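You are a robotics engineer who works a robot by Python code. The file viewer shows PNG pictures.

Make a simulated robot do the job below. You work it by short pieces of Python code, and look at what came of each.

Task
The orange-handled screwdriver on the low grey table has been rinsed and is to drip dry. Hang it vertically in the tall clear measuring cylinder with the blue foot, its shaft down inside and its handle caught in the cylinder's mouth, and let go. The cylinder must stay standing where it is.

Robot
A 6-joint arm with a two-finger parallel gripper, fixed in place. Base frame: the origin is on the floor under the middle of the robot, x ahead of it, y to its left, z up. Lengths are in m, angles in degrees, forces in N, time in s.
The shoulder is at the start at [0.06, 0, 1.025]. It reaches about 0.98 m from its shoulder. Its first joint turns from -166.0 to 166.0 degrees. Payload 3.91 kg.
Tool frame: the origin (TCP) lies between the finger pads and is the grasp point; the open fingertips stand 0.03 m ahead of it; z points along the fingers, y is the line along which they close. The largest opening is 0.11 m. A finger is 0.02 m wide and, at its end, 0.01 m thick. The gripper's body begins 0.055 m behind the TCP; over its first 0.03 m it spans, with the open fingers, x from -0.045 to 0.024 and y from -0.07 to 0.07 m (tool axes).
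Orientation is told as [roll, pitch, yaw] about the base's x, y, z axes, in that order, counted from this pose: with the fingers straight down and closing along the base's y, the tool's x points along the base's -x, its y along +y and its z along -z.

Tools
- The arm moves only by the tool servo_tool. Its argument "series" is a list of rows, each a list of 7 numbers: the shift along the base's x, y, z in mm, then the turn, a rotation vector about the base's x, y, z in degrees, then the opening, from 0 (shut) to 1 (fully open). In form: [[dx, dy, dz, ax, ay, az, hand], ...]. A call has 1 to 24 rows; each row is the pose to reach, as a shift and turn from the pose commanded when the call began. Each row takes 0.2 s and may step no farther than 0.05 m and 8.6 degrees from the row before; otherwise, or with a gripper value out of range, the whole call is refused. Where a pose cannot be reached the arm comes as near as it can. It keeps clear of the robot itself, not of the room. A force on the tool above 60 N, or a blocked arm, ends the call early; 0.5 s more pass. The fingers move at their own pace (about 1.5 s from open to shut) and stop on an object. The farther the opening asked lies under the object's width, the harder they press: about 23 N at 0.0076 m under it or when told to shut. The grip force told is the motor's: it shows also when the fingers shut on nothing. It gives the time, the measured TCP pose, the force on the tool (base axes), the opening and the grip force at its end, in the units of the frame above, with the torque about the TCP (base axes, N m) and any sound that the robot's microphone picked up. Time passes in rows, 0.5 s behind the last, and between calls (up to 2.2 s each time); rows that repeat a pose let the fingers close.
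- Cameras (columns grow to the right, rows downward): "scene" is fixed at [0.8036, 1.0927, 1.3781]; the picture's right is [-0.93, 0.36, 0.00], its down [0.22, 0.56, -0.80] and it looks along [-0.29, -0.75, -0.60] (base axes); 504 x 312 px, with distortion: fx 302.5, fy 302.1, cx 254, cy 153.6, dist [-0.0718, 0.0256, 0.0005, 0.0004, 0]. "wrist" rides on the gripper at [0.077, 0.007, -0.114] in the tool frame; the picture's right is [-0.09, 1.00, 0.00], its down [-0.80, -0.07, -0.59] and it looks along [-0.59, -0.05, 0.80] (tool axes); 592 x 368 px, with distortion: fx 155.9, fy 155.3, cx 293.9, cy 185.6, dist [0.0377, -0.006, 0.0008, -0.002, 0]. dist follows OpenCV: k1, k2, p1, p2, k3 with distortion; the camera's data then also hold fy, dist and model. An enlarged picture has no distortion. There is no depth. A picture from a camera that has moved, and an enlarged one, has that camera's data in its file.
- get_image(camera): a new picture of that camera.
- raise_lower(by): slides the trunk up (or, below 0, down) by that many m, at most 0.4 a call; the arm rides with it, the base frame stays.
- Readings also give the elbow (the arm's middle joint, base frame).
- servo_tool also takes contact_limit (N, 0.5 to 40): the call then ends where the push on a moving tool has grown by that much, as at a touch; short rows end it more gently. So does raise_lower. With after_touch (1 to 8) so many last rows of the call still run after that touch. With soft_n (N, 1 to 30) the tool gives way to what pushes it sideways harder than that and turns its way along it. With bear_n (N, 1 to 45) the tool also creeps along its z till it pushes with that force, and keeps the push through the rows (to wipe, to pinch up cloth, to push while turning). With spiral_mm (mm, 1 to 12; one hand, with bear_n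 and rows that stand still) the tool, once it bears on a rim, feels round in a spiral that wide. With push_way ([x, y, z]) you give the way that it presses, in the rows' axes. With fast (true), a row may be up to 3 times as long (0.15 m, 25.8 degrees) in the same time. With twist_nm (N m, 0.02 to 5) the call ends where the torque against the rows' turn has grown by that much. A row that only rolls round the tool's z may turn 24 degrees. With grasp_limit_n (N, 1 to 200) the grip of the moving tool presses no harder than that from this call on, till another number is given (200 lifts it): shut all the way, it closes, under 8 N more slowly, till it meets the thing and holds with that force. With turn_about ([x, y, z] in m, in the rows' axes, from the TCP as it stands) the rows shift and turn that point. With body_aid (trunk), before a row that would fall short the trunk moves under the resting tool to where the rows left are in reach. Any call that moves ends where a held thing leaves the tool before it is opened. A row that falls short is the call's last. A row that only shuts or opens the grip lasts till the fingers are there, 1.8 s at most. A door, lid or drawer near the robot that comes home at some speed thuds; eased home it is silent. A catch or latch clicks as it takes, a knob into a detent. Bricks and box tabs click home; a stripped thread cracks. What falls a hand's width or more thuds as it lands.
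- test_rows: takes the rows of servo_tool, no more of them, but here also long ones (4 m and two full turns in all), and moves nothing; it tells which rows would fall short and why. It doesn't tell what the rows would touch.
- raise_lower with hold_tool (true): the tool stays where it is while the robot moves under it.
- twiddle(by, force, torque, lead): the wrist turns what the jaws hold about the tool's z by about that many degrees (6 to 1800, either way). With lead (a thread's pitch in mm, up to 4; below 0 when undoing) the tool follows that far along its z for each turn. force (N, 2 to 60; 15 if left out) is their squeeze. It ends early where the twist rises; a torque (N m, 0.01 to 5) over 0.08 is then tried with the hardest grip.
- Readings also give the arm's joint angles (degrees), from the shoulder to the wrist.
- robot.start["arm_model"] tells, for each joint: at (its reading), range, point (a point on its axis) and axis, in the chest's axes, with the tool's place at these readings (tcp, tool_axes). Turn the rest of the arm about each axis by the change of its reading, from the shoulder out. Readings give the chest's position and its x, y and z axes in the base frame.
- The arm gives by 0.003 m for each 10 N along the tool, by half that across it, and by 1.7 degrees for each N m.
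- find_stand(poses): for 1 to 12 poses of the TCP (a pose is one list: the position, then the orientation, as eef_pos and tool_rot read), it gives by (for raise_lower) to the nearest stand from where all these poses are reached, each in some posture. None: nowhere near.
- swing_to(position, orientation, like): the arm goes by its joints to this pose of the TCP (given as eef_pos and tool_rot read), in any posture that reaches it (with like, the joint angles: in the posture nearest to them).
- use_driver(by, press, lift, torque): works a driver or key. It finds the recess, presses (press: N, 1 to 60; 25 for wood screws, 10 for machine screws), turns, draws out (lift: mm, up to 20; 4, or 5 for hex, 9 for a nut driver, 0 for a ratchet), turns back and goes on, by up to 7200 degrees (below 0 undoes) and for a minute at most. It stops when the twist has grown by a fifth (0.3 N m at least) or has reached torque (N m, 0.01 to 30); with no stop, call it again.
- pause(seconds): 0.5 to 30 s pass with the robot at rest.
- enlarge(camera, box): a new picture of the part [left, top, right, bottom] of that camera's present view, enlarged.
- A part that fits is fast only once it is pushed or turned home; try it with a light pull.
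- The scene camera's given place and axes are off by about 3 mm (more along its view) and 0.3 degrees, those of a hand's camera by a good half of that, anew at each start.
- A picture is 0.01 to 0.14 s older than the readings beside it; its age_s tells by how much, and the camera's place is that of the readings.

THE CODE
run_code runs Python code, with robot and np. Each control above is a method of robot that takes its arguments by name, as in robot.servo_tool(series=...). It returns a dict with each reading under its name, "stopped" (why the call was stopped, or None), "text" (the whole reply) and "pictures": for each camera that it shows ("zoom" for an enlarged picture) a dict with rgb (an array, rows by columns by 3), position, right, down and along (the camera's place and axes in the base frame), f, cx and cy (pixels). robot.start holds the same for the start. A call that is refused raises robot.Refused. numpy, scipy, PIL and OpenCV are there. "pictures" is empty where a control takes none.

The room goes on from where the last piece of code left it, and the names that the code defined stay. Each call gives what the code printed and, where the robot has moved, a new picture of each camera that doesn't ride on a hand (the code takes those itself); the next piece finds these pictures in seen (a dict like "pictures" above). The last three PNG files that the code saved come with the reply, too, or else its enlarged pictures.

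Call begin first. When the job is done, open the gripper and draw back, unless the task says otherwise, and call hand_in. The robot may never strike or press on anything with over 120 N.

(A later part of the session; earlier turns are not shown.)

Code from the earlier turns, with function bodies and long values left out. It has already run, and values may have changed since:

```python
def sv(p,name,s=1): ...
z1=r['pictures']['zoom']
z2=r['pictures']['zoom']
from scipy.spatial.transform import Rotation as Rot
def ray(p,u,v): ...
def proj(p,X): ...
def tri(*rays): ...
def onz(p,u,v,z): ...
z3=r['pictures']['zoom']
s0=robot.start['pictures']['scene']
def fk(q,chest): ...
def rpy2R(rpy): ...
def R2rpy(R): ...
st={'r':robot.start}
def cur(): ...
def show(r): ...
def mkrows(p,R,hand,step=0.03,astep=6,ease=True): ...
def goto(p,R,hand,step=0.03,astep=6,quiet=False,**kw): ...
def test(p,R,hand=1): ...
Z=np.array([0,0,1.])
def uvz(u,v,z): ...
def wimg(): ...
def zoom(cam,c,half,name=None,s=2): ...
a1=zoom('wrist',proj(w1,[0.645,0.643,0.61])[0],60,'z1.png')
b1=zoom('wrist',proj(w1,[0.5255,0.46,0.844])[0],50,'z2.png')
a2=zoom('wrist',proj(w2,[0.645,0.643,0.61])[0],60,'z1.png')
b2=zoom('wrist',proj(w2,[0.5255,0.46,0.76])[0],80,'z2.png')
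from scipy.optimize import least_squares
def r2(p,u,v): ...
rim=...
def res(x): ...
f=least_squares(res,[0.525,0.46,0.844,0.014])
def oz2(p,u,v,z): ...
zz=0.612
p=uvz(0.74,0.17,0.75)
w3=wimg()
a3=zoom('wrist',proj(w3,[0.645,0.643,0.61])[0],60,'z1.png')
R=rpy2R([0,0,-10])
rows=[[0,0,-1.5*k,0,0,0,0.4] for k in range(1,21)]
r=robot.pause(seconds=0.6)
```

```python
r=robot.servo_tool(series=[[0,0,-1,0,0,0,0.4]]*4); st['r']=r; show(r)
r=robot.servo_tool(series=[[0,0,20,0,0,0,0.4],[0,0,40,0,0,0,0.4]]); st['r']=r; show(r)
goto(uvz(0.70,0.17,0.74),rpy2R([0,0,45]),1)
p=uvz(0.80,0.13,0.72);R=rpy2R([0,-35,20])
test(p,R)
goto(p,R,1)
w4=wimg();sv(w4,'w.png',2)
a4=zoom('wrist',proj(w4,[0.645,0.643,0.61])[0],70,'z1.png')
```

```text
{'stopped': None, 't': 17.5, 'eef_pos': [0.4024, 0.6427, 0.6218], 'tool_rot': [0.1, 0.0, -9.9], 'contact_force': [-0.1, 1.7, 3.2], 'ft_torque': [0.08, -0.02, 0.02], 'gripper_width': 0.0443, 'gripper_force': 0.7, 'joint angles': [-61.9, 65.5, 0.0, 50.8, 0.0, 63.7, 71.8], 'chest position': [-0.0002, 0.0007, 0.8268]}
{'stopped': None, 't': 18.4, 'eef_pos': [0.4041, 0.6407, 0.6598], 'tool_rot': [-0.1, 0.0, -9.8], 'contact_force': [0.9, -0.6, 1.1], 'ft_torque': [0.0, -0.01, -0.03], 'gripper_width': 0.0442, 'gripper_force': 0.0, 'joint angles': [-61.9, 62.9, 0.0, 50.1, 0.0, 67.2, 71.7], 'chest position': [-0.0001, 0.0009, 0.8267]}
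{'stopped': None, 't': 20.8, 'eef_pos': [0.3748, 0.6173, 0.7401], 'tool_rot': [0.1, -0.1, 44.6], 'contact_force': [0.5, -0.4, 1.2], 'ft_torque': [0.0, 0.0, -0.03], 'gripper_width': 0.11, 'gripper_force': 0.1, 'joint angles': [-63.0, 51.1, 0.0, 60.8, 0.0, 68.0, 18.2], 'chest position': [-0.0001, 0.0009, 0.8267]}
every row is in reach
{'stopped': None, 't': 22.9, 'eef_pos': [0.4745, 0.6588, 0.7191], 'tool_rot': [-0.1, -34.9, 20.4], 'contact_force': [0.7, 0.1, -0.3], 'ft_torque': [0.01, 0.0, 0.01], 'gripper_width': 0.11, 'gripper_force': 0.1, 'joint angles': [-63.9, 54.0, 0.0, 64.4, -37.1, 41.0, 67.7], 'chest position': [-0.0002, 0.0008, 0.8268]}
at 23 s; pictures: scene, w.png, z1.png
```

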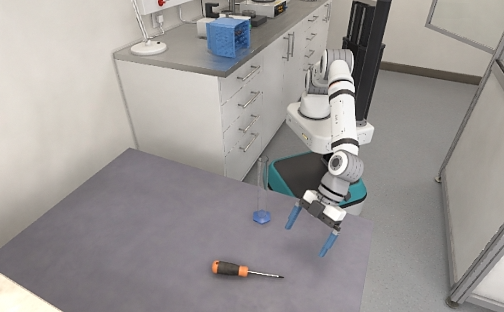

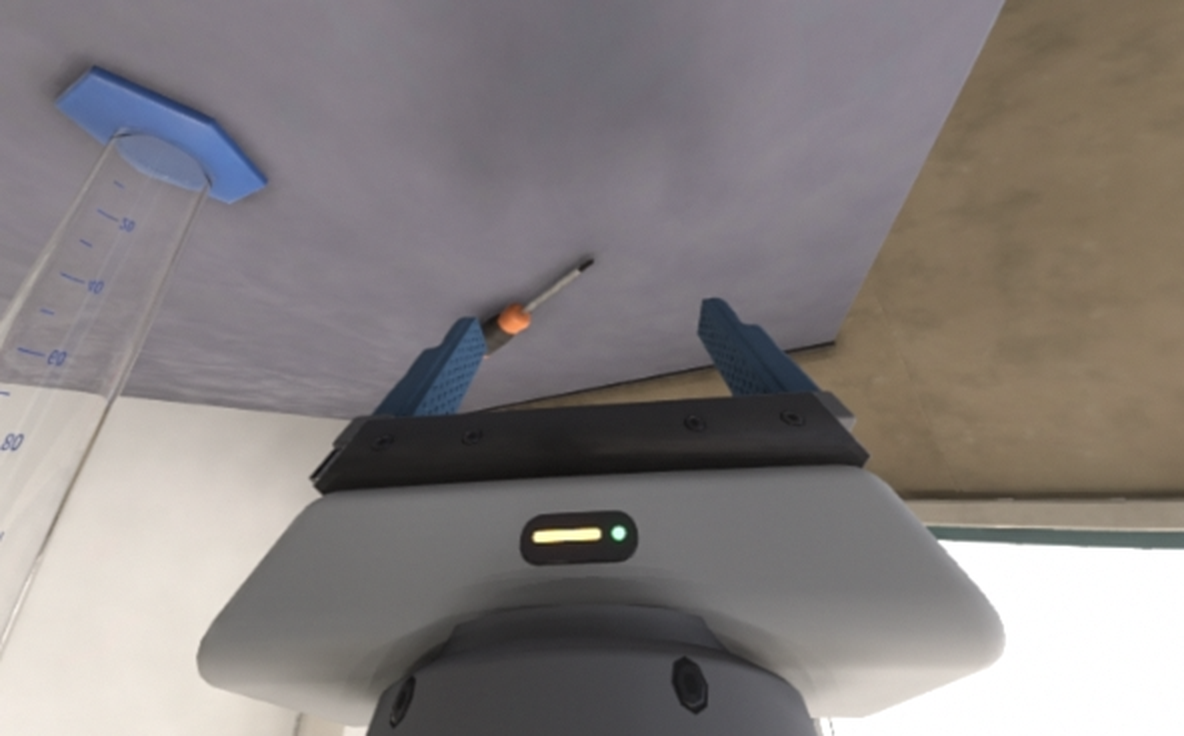

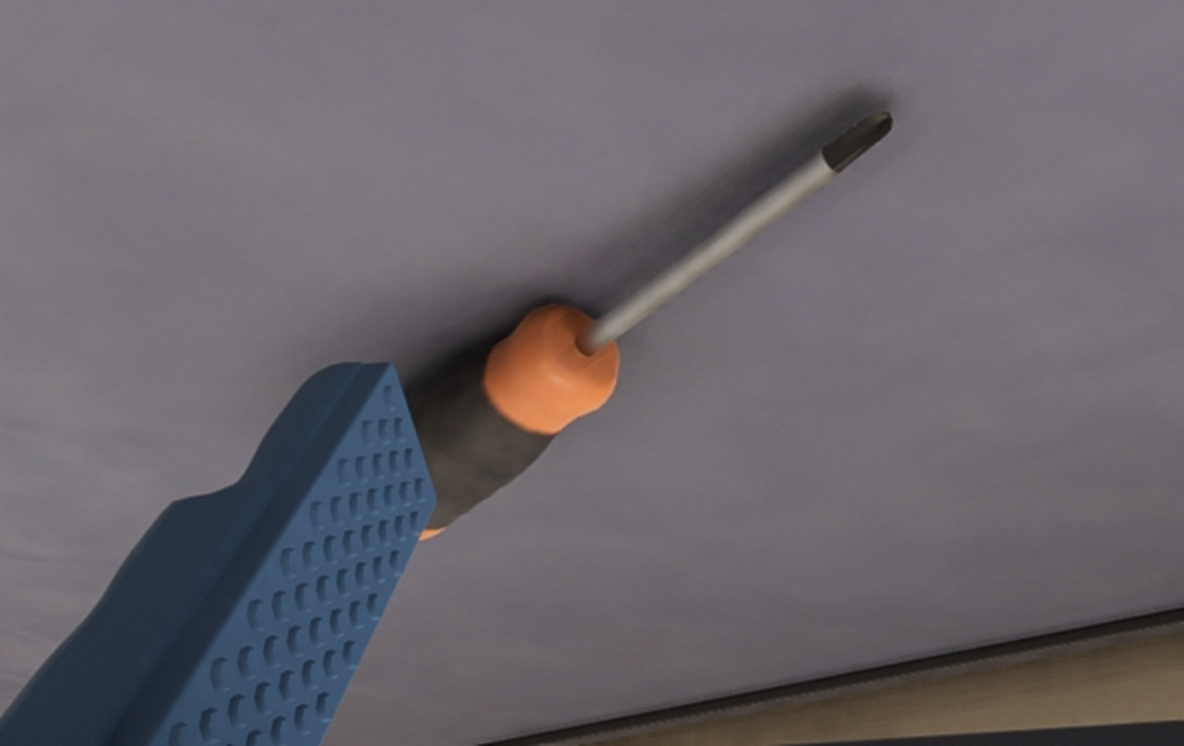

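```python
TZ=0.593
def h(u,v): return ((u+.5)/2-.5,(v+.5)/2-.5)
obs=[ # (pic, cam, name, uv)
(z1,'s','tip',(407,190)),(z3,'w','tip',h(970,228)),(a1,'w','tip',h(899,260)),(a2,'w','tip',h(871,255)),(a3,'w','tip',h(744,44)),(a4,'w','tip',h(889,118)),
(z1,'s','blk',(381,186)),(z3,'w','blk',h(935,267)),(a1,'w','blk',h(852,276)),(a2,'w','blk',h(823,269)),(a3,'w','blk',h(716,100)),(a4,'w','blk',h(831,160)),
(a2,'w','col',h(585,360)),(a4,'w','col',h(586,344)),(a1,'w','col',h(594,370)),
(b1,'w','hA',h(560,56)),(b2,'w','hA',h(822,170)),(z3,'w','hA',h(222,166)),(w4,'w','hA',h(57,101)),
(b1,'w','hB',h(720,70)),(b2,'w','hB',h(926,178)),(z3,'w','hB',h(305,99)),(w4,'w','hB',h(92,70)),
(b1,'w','hC',h(782,238)),(b2,'w','hC',h(998,284)),(z3,'w','hC',h(390,133)),(w4,'w','hC',h(212,124)),
(b2,'w','hD',h(968,373)),(w4,'w','hD',h(264,185)),(z2,'s','hD',(239,270)),(z2,'s','hC',(269,259)),(z2,'s','hB',(268,234)),
]
def corr(p,c):
    B=np.array([p['right'],p['down'],p['along']]).T
    B2=B@Rot.from_rotvec(c[3:6]).as_matrix()
    q=dict(p);q['position']=np.array(p['position'])+B@c[:3];q['right'],q['down'],q['along']=B2.T
    return q
def BA(obs,rim):
    names=sorted(set(o[2] for o in obs))
    X0=[tri(*[ray(o[0],*o[3]) for o in obs if o[2]==n])[0] for n in names]
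    def res(x):
        cw,cs,cy=x[:6],x[6:12],x[12:16];X=x[16:].reshape(-1,3);out=[]
        for p,c,n,uv in obs:
            q=corr(p,cw if c=='w' else cs);o,d=ray(q,*uv);P=X[names.index(n)]
            e=P-o;e=e-d*(e@d);out+=list(e/(0.0004+0.0012*np.linalg.norm(P-o)))
        for p,c,l in rim:
            q=corr(p,cw if c=='w' else cs)
            for uv in l:
                o,d=ray(q,*uv);P=o+d*(cy[2]-o[2])/d[2]
                out.append((np.linalg.norm(P[:2]-cy[:2])-cy[3])/0.0012)
        out+=list(cw[:3]/0.002)+list(cw[3:]/0.003)+list(cs[:3]/0.003)+list(cs[3:]/0.005)
        return np.array(out)
    f=least_squares(res,np.r_[np.zeros(12),0.524,0.46,0.845,0.0144,np.ravel(X0)],x_scale=0.001,diff_step=None)
    return f,dict(zip(names,f.x[16:].reshape(-1,3)))
rim2=[(p,'w',[h(*uv) for uv in l]) for p,l in rim]
f,P=BA(obs,rim2);cw=f.x[:6];cs=f.x[6:12]
print(cw,cs,f.x[12:16],P,f.cost)
print(np.round(np.linalg.norm(f.fun[:3*len(obs)].reshape(-1,3),axis=1),1))
print('hex centre',(P['hA']+P['hD'])/2)
# fingertip corners in tool frame
pc,Rc=cur()
for c in (np.zeros(6),cw):
  for uv in [(391,363),(436,500)]:
    o,d=ray(corr(a4,c),*h(*uv));o=Rc.T@(o-pc);d=Rc.T@d;print(o+d*(0.03-o[2])/d[2])
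```

```text
[ 0.0009 -0.0001  0.0027  0.0012  0.0045 -0.0059] [ 0.0013  0.0003  0.0013 -0.0026  0.0025 -0.0018] [0.5243 0.4623 0.8434 0.0143] {'blk': array([0.567 , 0.6865, 0.6012]), 'col': array([0.6428, 0.6454, 0.6049]), 'hA': array([0.5125, 0.4328, 0.5975]), 'hB': array([0.4932, 0.4589, 0.5979]), 'hC': array([0.506 , 0.4887, 0.5986]), 'hD': array([0.5376, 0.4919, 0.5998]), 'tip': array([0.5537, 0.6945, 0.6002])} 16.437663472011874
[0.5 0.4 1.2 0.3 0.6 1.  0.9 1.  1.4 1.  0.8 0.8 1.  0.3 1.2 1.1 1.3 0.3
 0.3 1.4 1.4 0.6 0.5 0.8 0.9 0.5 0.5 0.3 0.3 0.5 0.6 0.5]
hex centre [0.5251 0.4624 0.5986]
[ 0.0098 -0.0561  0.03  ]
[-0.0097 -0.0561  0.03  ]
[ 0.009  -0.0537  0.03  ]
[-0.0101 -0.0536  0.03  ]
at 23 s; pictures: none, as the robot has not moved
```

```python
CYL=np.array([0.5245,0.4618])
col=np.array([0.643,0.6448,0.6058]);tip=np.array([0.554,0.694,0.600])
A=(tip-col)/np.linalg.norm(tip-col);print(A,np.degrees(np.arctan2(A[1],A[0])))
def graspR(A,psi,phi,mis=0):
    # psi: lean of the fingers toward the tip; phi: roll, fingers pointing to the right of A; tool +x toward the tip
    a=Rot.from_euler('z',mis,degrees=True).apply(A)
    n=np.cross(a,Z);n/=np.linalg.norm(n);up=np.cross(n,a)
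    dn=-up*np.cos(np.radians(phi))+n*np.sin(np.radians(phi))
    z=dn*np.cos(np.radians(psi))+a*np.sin(np.radians(psi))
    x=a*np.cos(np.radians(psi))-dn*np.sin(np.radians(psi))
    return np.array([x,np.cross(z,x),z]).T
def fcorners(w):
    return np.array([[x,s*y,0.03] for x in(-.01,.01) for s in(-1,1) for y in (w/2,w/2+0.01)])
SH=np.array([0.06,0.0007])
def evalg(s,dia,psi,phi,mis,clear=0.004):
    G=col-A*s;R=graspR(A,psi,phi,mis);w=dia+2*clear+0.02*np.sin(np.radians(abs(mis)))
    low=(fcorners(w)@R.T)[:,2].min()
    # TCP = G - k z
    k=(TZ+0.001-low-G[2])/(-R[2,2]);p=G-k*R[:,2]
    W=p-0.205*R[:,2];rad=np.linalg.norm(W[:2]-SH);e=(W[:2]-SH)/rad
    lat=abs(np.cross(e,CYL-SH))
    d=(0.03-k)*np.cos(np.radians(psi))+0.01*abs(np.sin(np.radians(psi)))
    return d,rad,lat,p,R,W
for s,dia in [(0.02,0.027),(0.01,0.027),(-0.015,0.006),(-0.03,0.006)]:
  for mis in (0,10,20):
    best=None
    for psi in np.arange(-50,20,1.):
        for phi in np.arange(0,45,1.):
            d,rad,lat,p,R,W=evalg(s,dia,psi,phi,mis)
            if rad<0.768 and lat>0.088 and (best is None or d>best[0]): best=(round(d,4),psi,phi,rad,lat,W)
    print(s,mis,best)
```

```text
[-0.8738  0.483  -0.0569] 151.0657880016063
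0.02 0 (np.float64(0.0013), np.float64(-32.0), np.float64(24.0), np.float64(0.767357890990633), np.float64(0.11596913410089604), array([0.5002, 0.6292, 0.7852]))
0.02 10 (np.float64(0.004), np.float64(-40.0), np.float64(17.0), np.float64(0.7679547532234808), np.float64(0.1274507291015825), array([0.4892, 0.6375, 0.7724]))
0.02 20 (np.float64(0.009), np.float64(-50.0), np.float64(7.0), np.float64(0.7663814741332527), np.float64(0.14251320031214362), array([0.4733, 0.6461, 0.7452]))
0.01 0 (np.float64(0.0012), np.float64(-21.0), np.float64(23.0), np.float64(0.7672963877519883), np.float64(0.08980517809708205), array([0.5252, 0.6109, 0.8054]))
0.01 10 (np.float64(0.0034), np.float64(-35.0), np.float64(17.0), np.float64(0.7677465221516224), np.float64(0.12209089549698854), array([0.4944, 0.6337, 0.7846]))
0.01 20 (np.float64(0.0084), np.float64(-50.0), np.float64(7.0), np.float64(0.7654332887748784), np.float64(0.15137641081589517), array([0.4638, 0.651 , 0.7452]))
-0.015 0 (np.float64(0.0041), np.float64(-15.0), np.float64(23.0), np.float64(0.7658257367706977), np.float64(0.09000756066632071), array([0.5241, 0.6098, 0.8087]))
-0.015 10 (np.float64(0.0052), np.float64(-30.0), np.float64(17.0), np.float64(0.7679421969719391), np.float64(0.12737379453955006), array([0.4893, 0.6374, 0.7924]))
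-0.015 20 (np.float64(0.0086), np.float64(-50.0), np.float64(6.0), np.float64(0.7671157250910432), np.float64(0.17264793899218403), array([0.4426, 0.6656, 0.7438]))
-0.03 0 (np.float64(0.0035), np.float64(-25.0), np.float64(22.0), np.float64(0.7678680916917652), np.float64(0.13557529955394648), array([0.4811, 0.6428, 0.7963]))
-0.03 10 (np.float64(0.0043), np.float64(-26.0), np.float64(17.0), np.float64(0.7679603193282425), np.float64(0.128152708899488), array([0.4885, 0.638 , 0.8   ]))
-0.03 20 (np.float64(0.0076), np.float64(-48.0), np.float64(6.0), np.float64(0.7677457627944545), np.float64(0.18155403585295957), array([0.4335, 0.6715, 0.7501]))
at 23 s; pictures: none, as the robot has not moved
```

```python
for psi,phi,mis in [(-42,13,15),(-42,14,15),(-43,12,17),(-44,11,18)]:
    d,rad,lat,p,R,W=evalg(0.018,0.027,psi,phi,mis);print(psi,phi,mis,d,rad,lat,p,W,R2rpy(R))
d,rad,lat,pg,Rg,W=evalg(0.018,0.027,-43,12,17)
print(robot.find_stand(poses=[[*map(float,pg),*map(float,R2rpy(Rg))]])['text'])
r=robot.raise_lower(by=-0.04,hold_tool=True); st['r']=r; show(r)
ph=pg-Rg[:,2]*0.06+np.array([0,0,0.02])
test(ph,Rg);test(pg,Rg)
```

```text
-42 13 15 0.00575282215375727 0.7669905908380751 0.1295862872741646 [0.6359 0.6364 0.6282] [0.4866 0.6381 0.7686] [ 18.1568 -43.887  -25.9893]
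-42 14 15 0.005222665863912471 0.7639096765685884 0.12906707594068872 [0.6353 0.636  0.6286] [0.4854 0.6352 0.7684] [ 19.5068 -43.671  -26.8665]
-43 12 17 0.006206196905264082 0.7644171652648947 0.12992785118075678 [0.636  0.6361 0.6277] [0.4848 0.6362 0.7661] [ 17.0846 -45.0446 -23.5112]
-44 11 18 0.006708803072290082 0.7642279247874901 0.13157497465058876 [0.6361 0.6362 0.627 ] [0.4831 0.6371 0.7634] [ 15.9755 -46.1991 -21.9745]
by: None
{'stopped': None, 't': 24.2, 'eef_pos': [0.4727, 0.6588, 0.7195], 'tool_rot': [0.0, -35.0, 20.4], 'contact_force': [-0.3, -0.6, -0.6], 'ft_torque': [-0.02, 0.02, -0.02], 'gripper_width': 0.11, 'gripper_force': 0.0, 'joint angles': [-63.9, 51.5, 0.0, 63.1, -34.7, 44.1, 64.3], 'chest position': [-0.0, -0.0, 0.7879]}
every row is in reach
every row is in reach
at 24 s; pictures: scene
```

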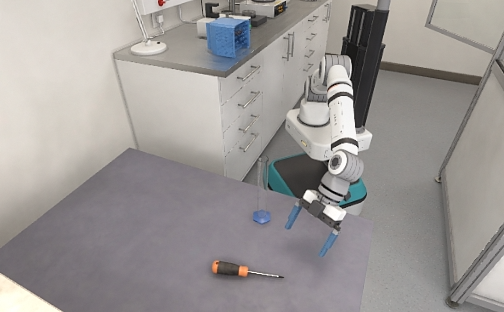

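```python
goto(ph,Rg,0.5,step=0.015,astep=4)
w5=wimg();sv(w5,'w.png',2)
a5=zoom('wrist',proj(w5,[0.645,0.643,0.625])[0],100,'z1.png')
s5=zoom('scene',proj(s0,[0.58,0.63,0.70])[0],90,'z2.png')
```

```text
{'stopped': None, 't': 26.7, 'eef_pos': [0.5932, 0.6353, 0.69], 'tool_rot': [17.1, -44.7, -23.8], 'contact_force': [0.9, 0.3, -0.6], 'ft_torque': [0.02, -0.02, 0.01], 'gripper_width': 0.0551, 'gripper_force': 0.1, 'joint angles': [-59.0, 65.8, 0.0, 44.0, -51.1, 54.3, 101.0], 'chest position': [-0.0, -0.0, 0.7879]}
at 27 s; pictures: scene, w.png, z1.png, z2.png
```

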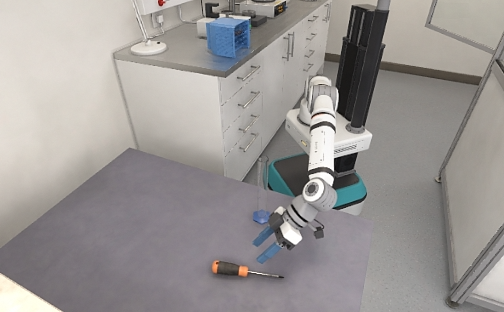

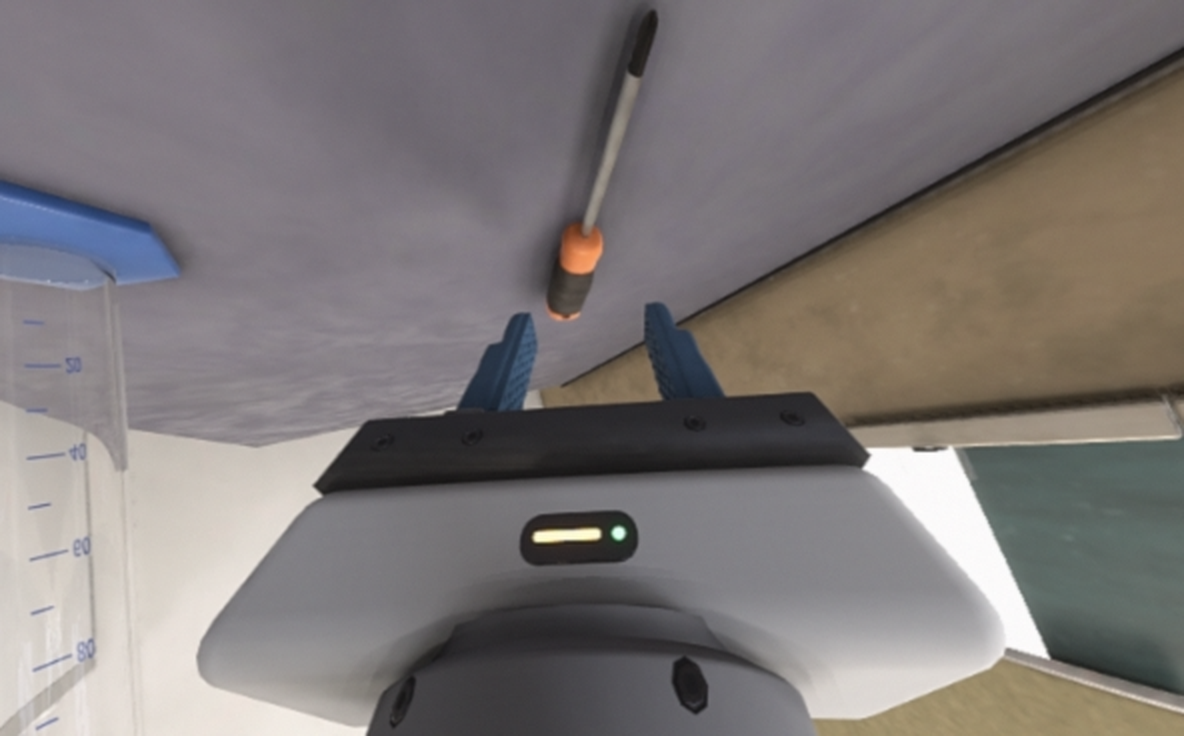

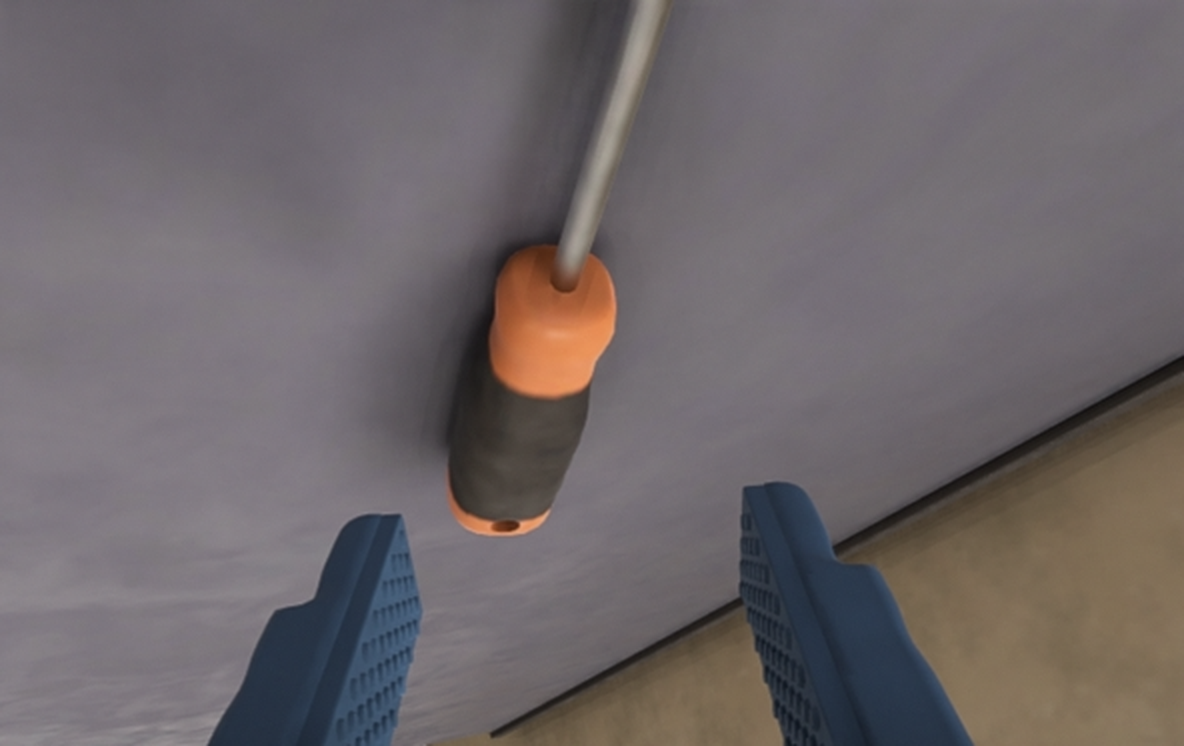

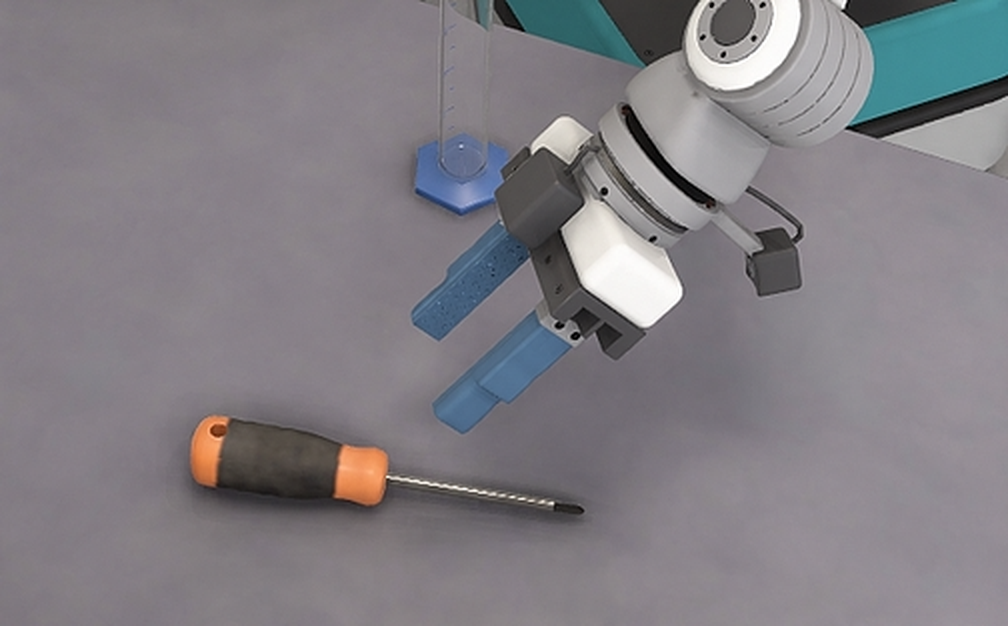

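```python
pc5,Rc5=cur()
known=[(a5,'w',pc5+Rc5@np.array([x,y,0.03]),h(*uv)) for x,y,uv in [(.01,-.0276,(401,514)),(-.01,-.0276,(422,611)),(.01,.0276,(744,487)),(-.01,.0276,(741,592))]]
known+=[(a4,'w',pc+Rc@np.array([x,y,0.03]),h(*uv)) for x,y,uv in [(.01,-.055,(391,363)),(-.01,-.055,(436,500))]]
known+=[(s5,'s',pc5+Rc5@np.array([x,y,0.03]),h(*uv)) for x,y,uv in [(.01,-.0276,(440,340))]]
obs+=[(w5,'w','tip',h(654,11)),(w5,'w','blk',h(635,70)),(a5,'w','col',h(565,279)),(s5,'s','tip',h(585,510)),(s5,'s','blk',h(555,508)),(w5,'w','hD',h(148,228))]
def BA(obs,rim,known):
    names=sorted(set(o[2] for o in obs))
    X0=[tri(*[ray(o[0],*o[3]) for o in obs if o[2]==n])[0] for n in names]
    def res(x):
        cw,cs,cy=x[:6],x[6:12],x[12:16];X=x[16:].reshape(-1,3);out=[]
        for p,c,n,uv in obs:
            q=corr(p,cw if c=='w' else cs);o,d=ray(q,*uv);P=X[names.index(n)]
            e=P-o;e=e-d*(e@d);out+=list(e/(0.0005+0.0015*np.linalg.norm(P-o)))
        for p,c,P,uv in known:
            q=corr(p,cw if c=='w' else cs);o,d=ray(q,*uv)
            e=P-o;e=e-d*(e@d);out+=list(e/(0.0006 if c=='w' else 0.0015))
        for p,c,l in rim:
            q=corr(p,cw if c=='w' else cs)
            for uv in l:
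                o,d=ray(q,*uv);P=o+d*(cy[2]-o[2])/d[2]
                out.append((np.linalg.norm(P[:2]-cy[:2])-cy[3])/0.0012)
        out+=list(cw[:3]/0.002)+list(cw[3:]/0.003)+list(cs[:3]/0.003)+list(cs[3:]/0.005)
        return np.array(out)
    f=least_squares(res,np.r_[np.zeros(12),0.524,0.46,0.845,0.0144,np.ravel(X0)],x_scale=0.001)
    return f,dict(zip(names,f.x[16:].reshape(-1,3)))
f,P=BA(obs,rim2,known);cw=f.x[:6];cs=f.x[6:12]
print(cw,cs,f.x[12:16],P,f.cost)
print(np.round(np.linalg.norm(f.fun[:3*(len(obs)+len(known))].reshape(-1,3),axis=1),1))
for c in (np.zeros(6),cw):
    print('col on z',onz(corr(a5,c),*h(565,279),0.606),'neck',onz(corr(a5,c),*h(541,360),0.607))
```

```text
[ 0.0002 -0.0005  0.0025  0.0007  0.0025 -0.0046] [ 0.0004  0.0006  0.0011 -0.0024  0.0014 -0.0014] [0.5245 0.4611 0.8435 0.0143] {'blk': array([0.5685, 0.6855, 0.5997]), 'col': array([0.6437, 0.6439, 0.6047]), 'hA': array([0.5128, 0.4313, 0.5966]), 'hB': array([0.4936, 0.4574, 0.5968]), 'hC': array([0.5066, 0.4873, 0.5974]), 'hD': array([0.5398, 0.4894, 0.5961]), 'tip': array([0.555 , 0.6933, 0.5991])} 21.678915980465185
[0.4 0.6 1.4 0.2 0.2 0.6 0.6 1.  1.6 0.9 0.3 0.3 0.8 0.5 1.2 1.2 1.2 0.2
 0.5 1.5 1.3 0.4 0.5 1.  0.9 0.3 0.3 0.4 0.9 1.  0.3 0.6 0.9 0.6 0.4 0.2
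 1.  1.  1.4 1.7 1.2 1.2 0.8 0.7 0.8]
col on z [0.6411 0.6438 0.606 ] neck [0.6675 0.63   0.607 ]
col on z [0.6421 0.6439 0.606 ] neck [0.6683 0.6302 0.607 ]
at 27 s; pictures: none, as the robot has not moved
```

```python
col=np.array([0.643,0.644,0.6055])
d,rad,lat,pg,Rg,W=evalg(0.020,0.027,-43,12,17);print(d,rad,pg)
hand=0.042/0.11
goto(pg-Rg[:,2]*0.012+np.array([0,0,0.018]),Rg,hand,step=0.01)
r=robot.pause(seconds=0.6); st['r']=r; show(r)
a6=zoom('wrist',(294,165),70,'z1.png')
s6=zoom('scene',proj(s0,[0.64,0.64,0.63])[0],50,'z2.png')
```

```text
0.006004653970388736 0.7638105877532372 [0.6375 0.6344 0.6277]
{'stopped': None, 't': 28.4, 'eef_pos': [0.6289, 0.6325, 0.6526], 'tool_rot': [17.0, -45.4, -23.7], 'contact_force': [0.5, -0.1, 0.2], 'ft_torque': [0.01, 0.03, 0.04], 'gripper_width': 0.0422, 'gripper_force': 0.1, 'joint angles': [-56.8, 73.9, 0.0, 33.3, -49.9, 54.5, 97.0], 'chest position': [-0.0, -0.0001, 0.7879]}
{'stopped': None, 't': 29.0, 'eef_pos': [0.629, 0.6326, 0.6522], 'tool_rot': [17.1, -45.4, -23.8], 'contact_force': [-0.2, 0.3, 0.6], 'ft_torque': [-0.01, -0.02, 0.04], 'gripper_width': 0.0422, 'gripper_force': 0.1, 'joint angles': [-56.8, 73.9, 0.0, 33.4, -50.0, 54.4, 97.1], 'chest position': [-0.0, -0.0, 0.7879]}
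at 29 s; pictures: scene, z1.png, z2.png
```

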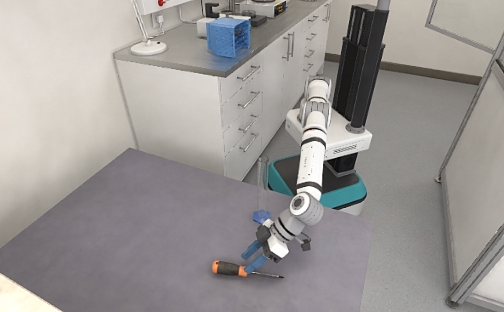

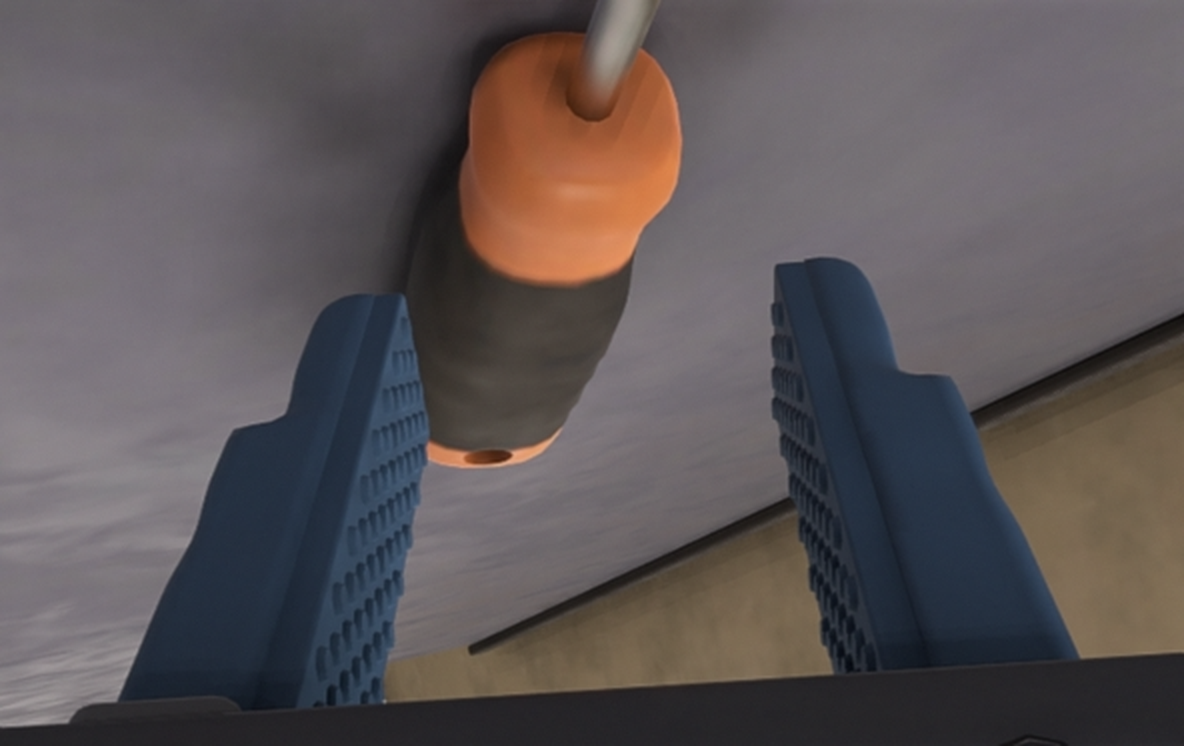

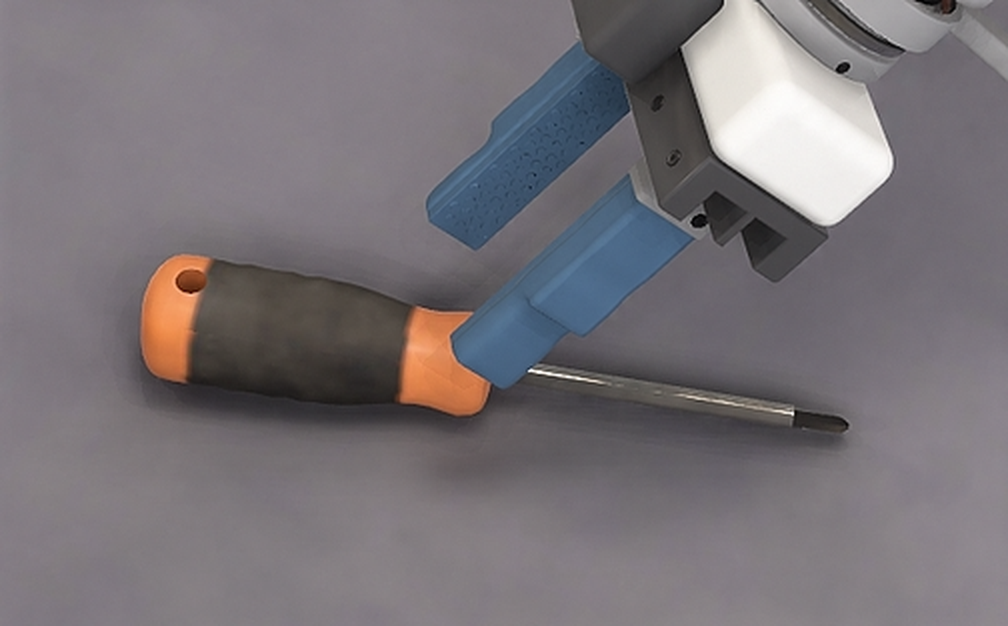

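```python
goto(pg+np.array([0,0,0.003]),Rg,hand,step=0.002,contact_limit=3)
r=robot.pause(seconds=0.6); st['r']=r; show(r)
a6=zoom('wrist',(294,165),70,'z1.png')
s6=zoom('scene',proj(s0,[0.64,0.64,0.63])[0],50,'z2.png')
pc,Rc=cur();print((fcorners(0.042)@Rc.T+pc)[:,2]-TZ)
```

```text
{'stopped': None, 't': 31.9, 'eef_pos': [0.6377, 0.6373, 0.6294], 'tool_rot': [16.9, -44.8, -23.2], 'contact_force': [-0.4, 1.0, 0.6], 'ft_torque': [0.01, -0.01, 0.01], 'gripper_width': 0.0422, 'gripper_force': 0.1, 'joint angles': [-56.2, 78.6, 0.0, 26.7, -48.1, 54.8, 94.2], 'chest position': [0.0001, 0.0001, 0.7878]}
{'stopped': None, 't': 32.5, 'eef_pos': [0.6376, 0.6374, 0.6299], 'tool_rot': [17.0, -44.7, -23.2], 'contact_force': [-0.5, -0.1, 0.2], 'ft_torque': [0.05, -0.03, -0.02], 'gripper_width': 0.0422, 'gripper_force': 0.1, 'joint angles': [-56.2, 78.6, 0.0, 26.8, -48.1, 54.8, 94.2], 'chest position': [-0.0, -0.0, 0.7879]}
[0.0192 0.0171 0.0279 0.03   0.0051 0.003  0.0138 0.0159]
at 32 s; pictures: scene, z1.png, z2.png
```

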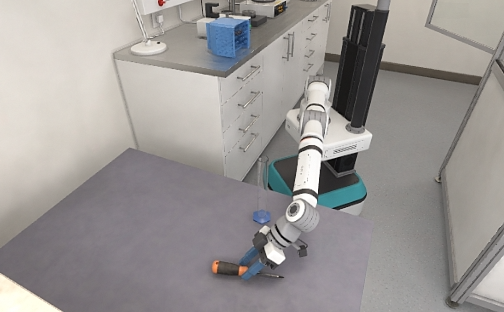

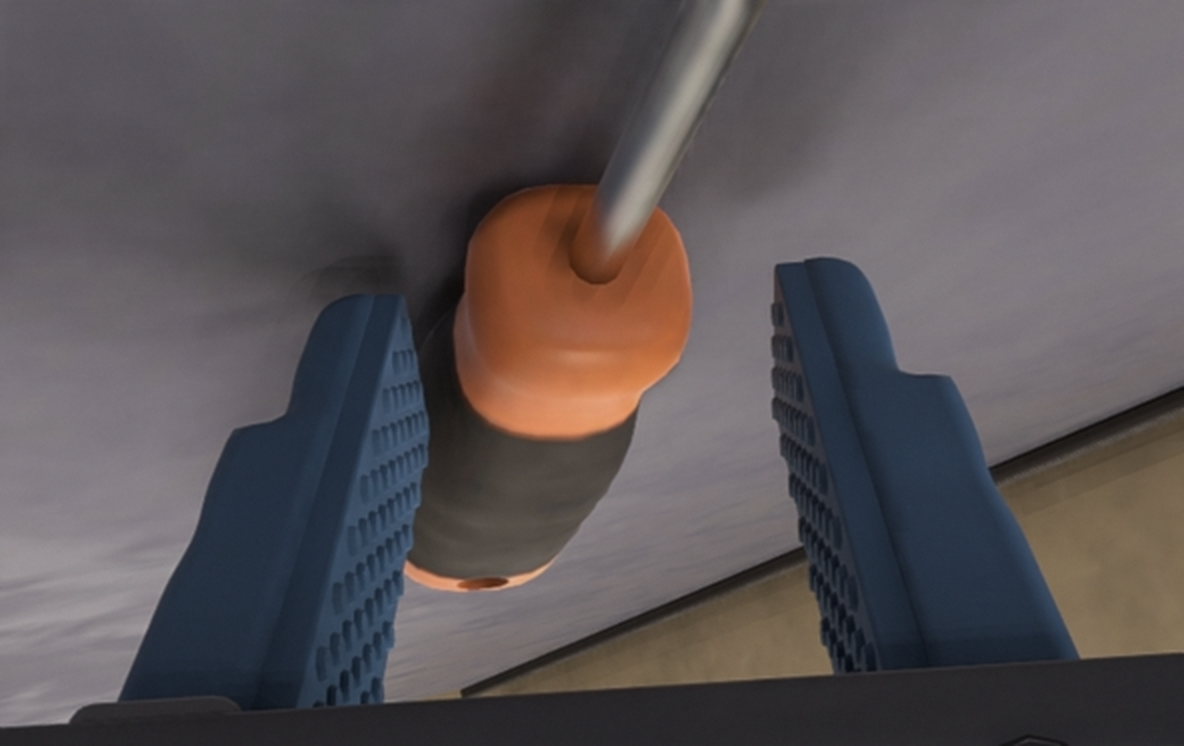

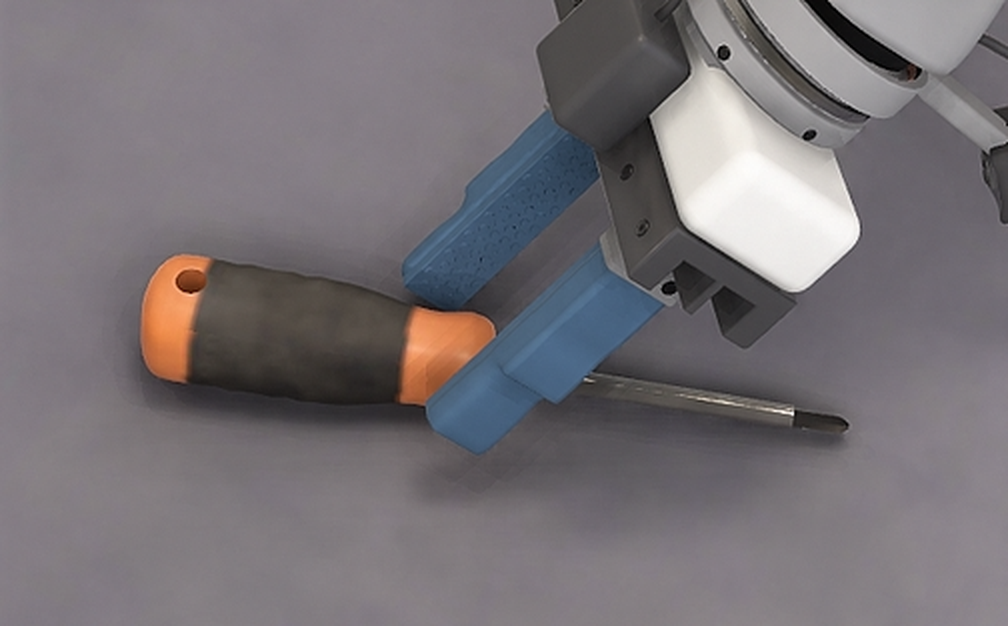

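```python
h2=0.035/0.11
r=robot.servo_tool(series=[[0,-1,0,0,0,0,h2],[0,-2,0,0,0,0,h2],[0,-2,-1,0,0,0,h2],[0,-2,-2,0,0,0,h2],[0,-2,-3,0,0,0,h2]],contact_limit=3); st['r']=r; show(r)
r=robot.servo_tool(series=[[0,0,0,0,0,0,0]]*4,grasp_limit_n=15); st['r']=r; show(r)
a6=zoom('wrist',(294,165),70,'z1.png')
s6=zoom('scene',proj(s0,[0.64,0.64,0.63])[0],50,'z2.png')
pc,Rc=cur();print((fcorners(r['gripper_width'])@Rc.T+pc)[:,2]-TZ)
```

```text
{'stopped': None, 't': 34.2, 'eef_pos': [0.637, 0.6342, 0.6274], 'tool_rot': [17.0, -44.7, -23.2], 'contact_force': [-0.3, 0.3, 0.8], 'ft_torque': [0.0, 0.0, -0.01], 'gripper_width': 0.035, 'gripper_force': 0.1, 'joint angles': [-56.1, 77.6, 0.0, 29.0, -48.8, 53.9, 95.4], 'chest position': [-0.0, -0.0, 0.7879]}
{'stopped': None, 't': 35.7, 'eef_pos': [0.6367, 0.6342, 0.6275], 'tool_rot': [17.0, -44.7, -23.2], 'contact_force': [-0.5, -1.9, 0.5], 'ft_torque': [-0.01, -0.02, -0.05], 'gripper_width': 0.0258, 'gripper_force': 13.4, 'joint angles': [-56.1, 77.5, 0.0, 29.2, -48.9, 53.8, 95.5], 'chest position': [-0.0, -0.0001, 0.7879]}
[0.0185 0.0164 0.0238 0.0259 0.0044 0.0023 0.0098 0.0118]
at 36 s; pictures: scene, z1.png, z2.png
```

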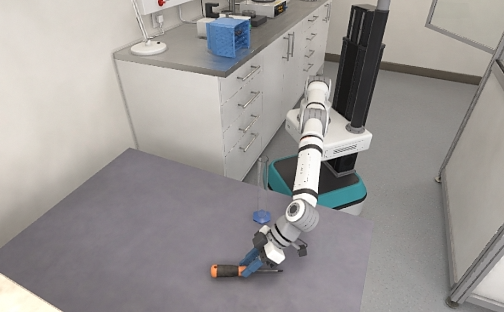

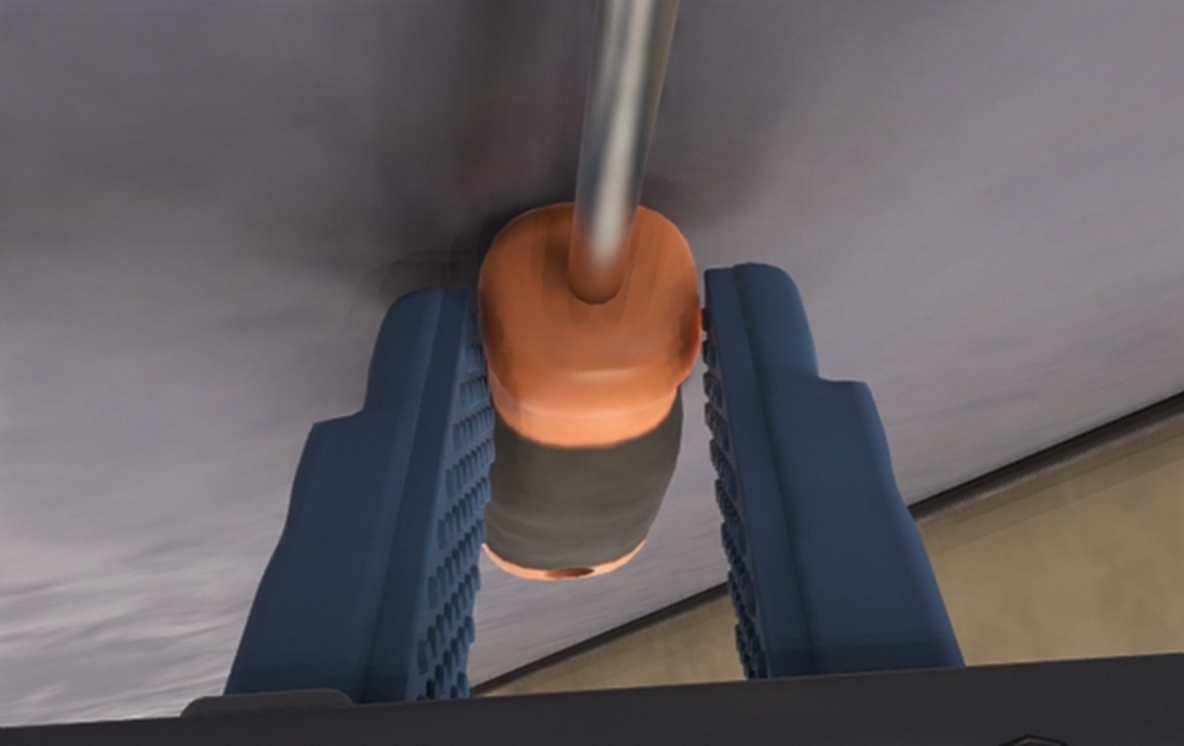

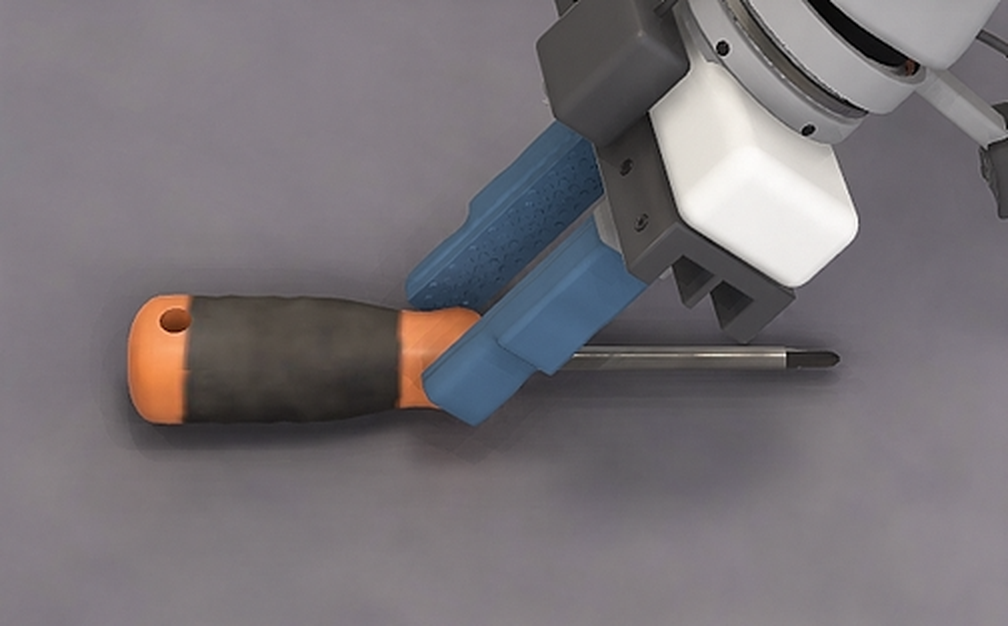

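```python
pgrip,Rgrip=cur()
r=robot.servo_tool(series=[[0,0,k,0,0,0,0] for k in (1,2,3.5,5,7,7,7,7)]); st['r']=r; show(r)
a6=zoom('wrist',(294,165),70,'z1.png')
s6=zoom('scene',proj(s0,[0.64,0.64,0.63])[0],50,'z2.png')
w6=wimg();sv(w6,'w.png',2)
```

```text
{'stopped': None, 't': 37.4, 'eef_pos': [0.6378, 0.6346, 0.6331], 'tool_rot': [17.0, -44.7, -23.2], 'contact_force': [-0.5, 0.1, -0.3], 'ft_torque': [0.02, 0.01, 0.0], 'gripper_width': 0.0258, 'gripper_force': 13.6, 'joint angles': [-56.1, 77.0, 0.0, 29.4, -48.7, 54.0, 95.1], 'chest position': [0.0001, -0.0, 0.7879]}
at 37 s; pictures: scene, z1.png, z2.png, w.png
```

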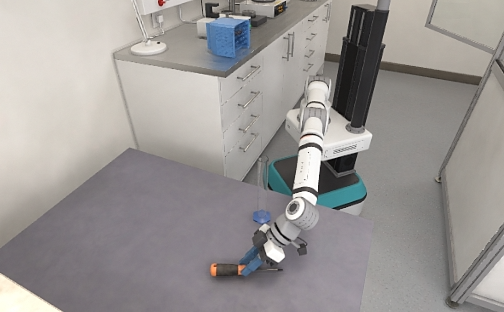

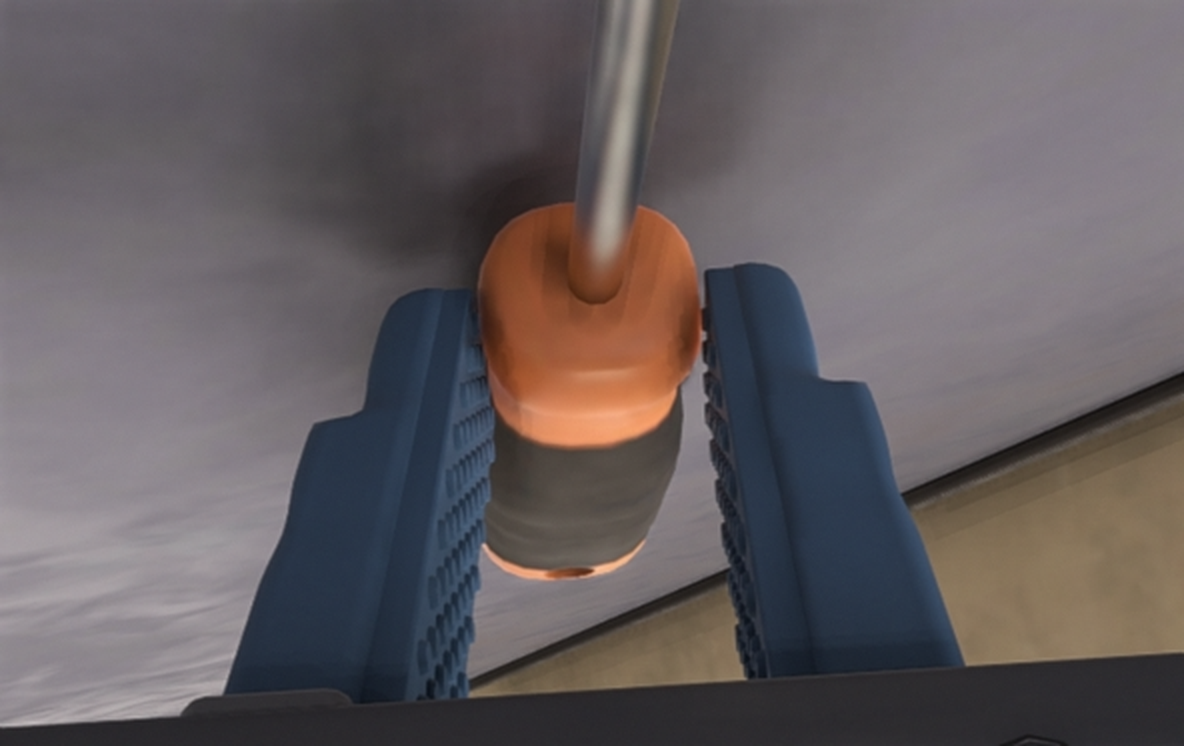

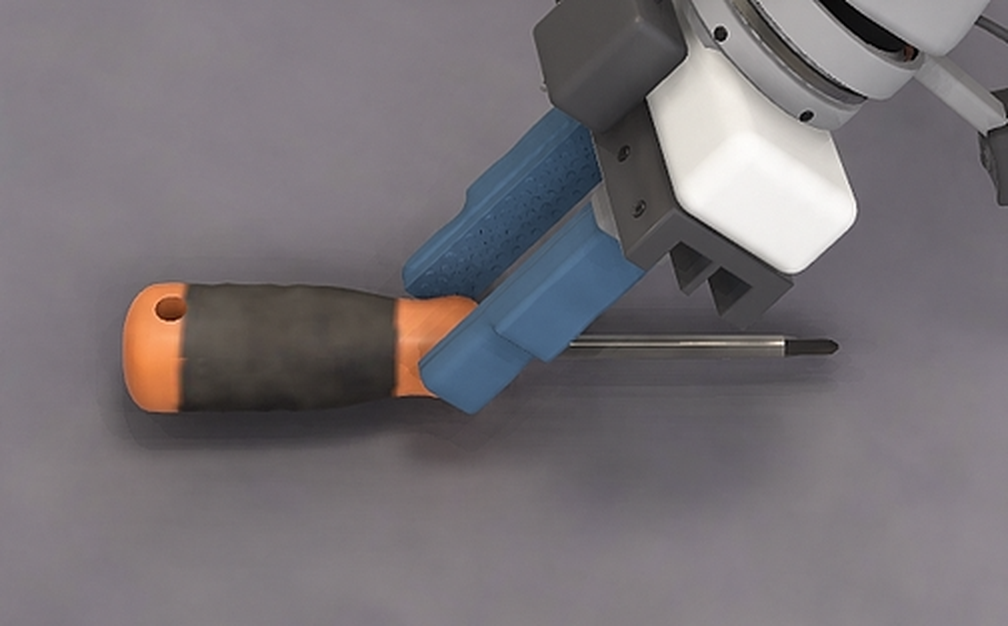

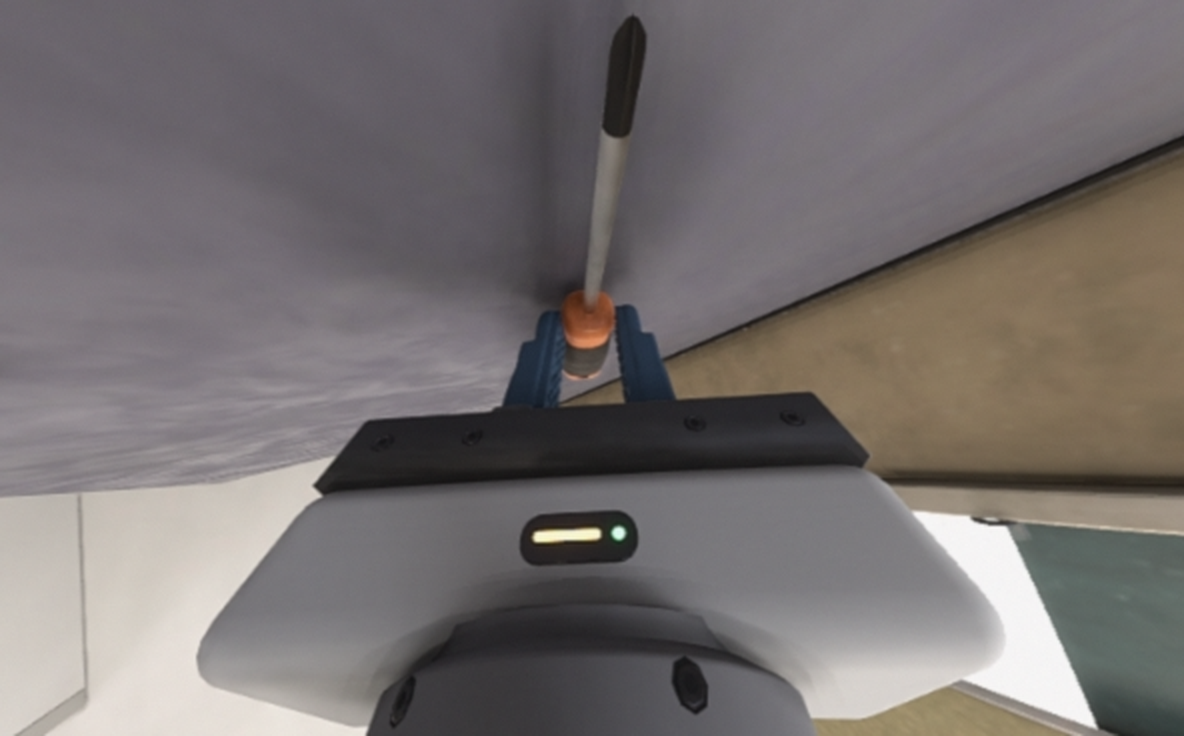

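```python
Gl=Rgrip.T@(np.array([0.6605,0.634,0.6065])-pgrip)
def pose1(G,dyaw):
    R=Rot.from_euler('z',dyaw,degrees=True).as_matrix()@Rgrip
    return np.array(G)-R@Gl,R
way=[pose1([0.62,0.63,0.622],0),pose1([0.47,0.625,0.622],-8),pose1([0.36,0.597,0.622],-50)]
for p,R in way:
    W=p-0.205*R[:,2];print(p,W,np.linalg.norm(W[:2]-SH));test(p,R,0)
for p,R in way[:2]:
    r=goto(p,R,0,step=0.01,astep=2.5)
    if r['stopped']: break
a6=zoom('wrist',(294,165),70,'z1.png')
```

```text
[0.5962 0.6302 0.643 ] [0.4458 0.6294 0.7823] 0.7376864183681913
every row is in reach
[0.4465 0.6285 0.643 ] [0.2975 0.6487 0.7823] 0.6901166323274072
every row is in reach
[0.3449 0.6154 0.643 ] [0.2476 0.73   0.7823] 0.7530924194497713
every row is in reach
{'stopped': None, 't': 38.9, 'eef_pos': [0.5961, 0.6306, 0.6426], 'tool_rot': [17.0, -44.7, -23.2], 'contact_force': [-0.5, -0.4, -1.0], 'ft_torque': [0.0, -0.01, 0.02], 'gripper_width': 0.0258, 'gripper_force': 13.2, 'joint angles': [-58.6, 68.3, 0.0, 46.1, -53.7, 50.8, 104.8], 'chest position': [0.0001, 0.0001, 0.7878]}
{'stopped': None, 't': 42.4, 'eef_pos': [0.4448, 0.6292, 0.6449], 'tool_rot': [16.9, -44.7, -31.3], 'contact_force': [-0.5, 0.2, -0.4], 'ft_torque': [0.0, 0.02, 0.01], 'gripper_width': 0.0258, 'gripper_force': 13.3, 'joint angles': [-70.0, 59.4, 0.0, 64.6, -56.3, 59.6, 126.3], 'chest position': [-0.0, -0.0, 0.7879]}
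at 42 s; pictures: scene, z1.png
```

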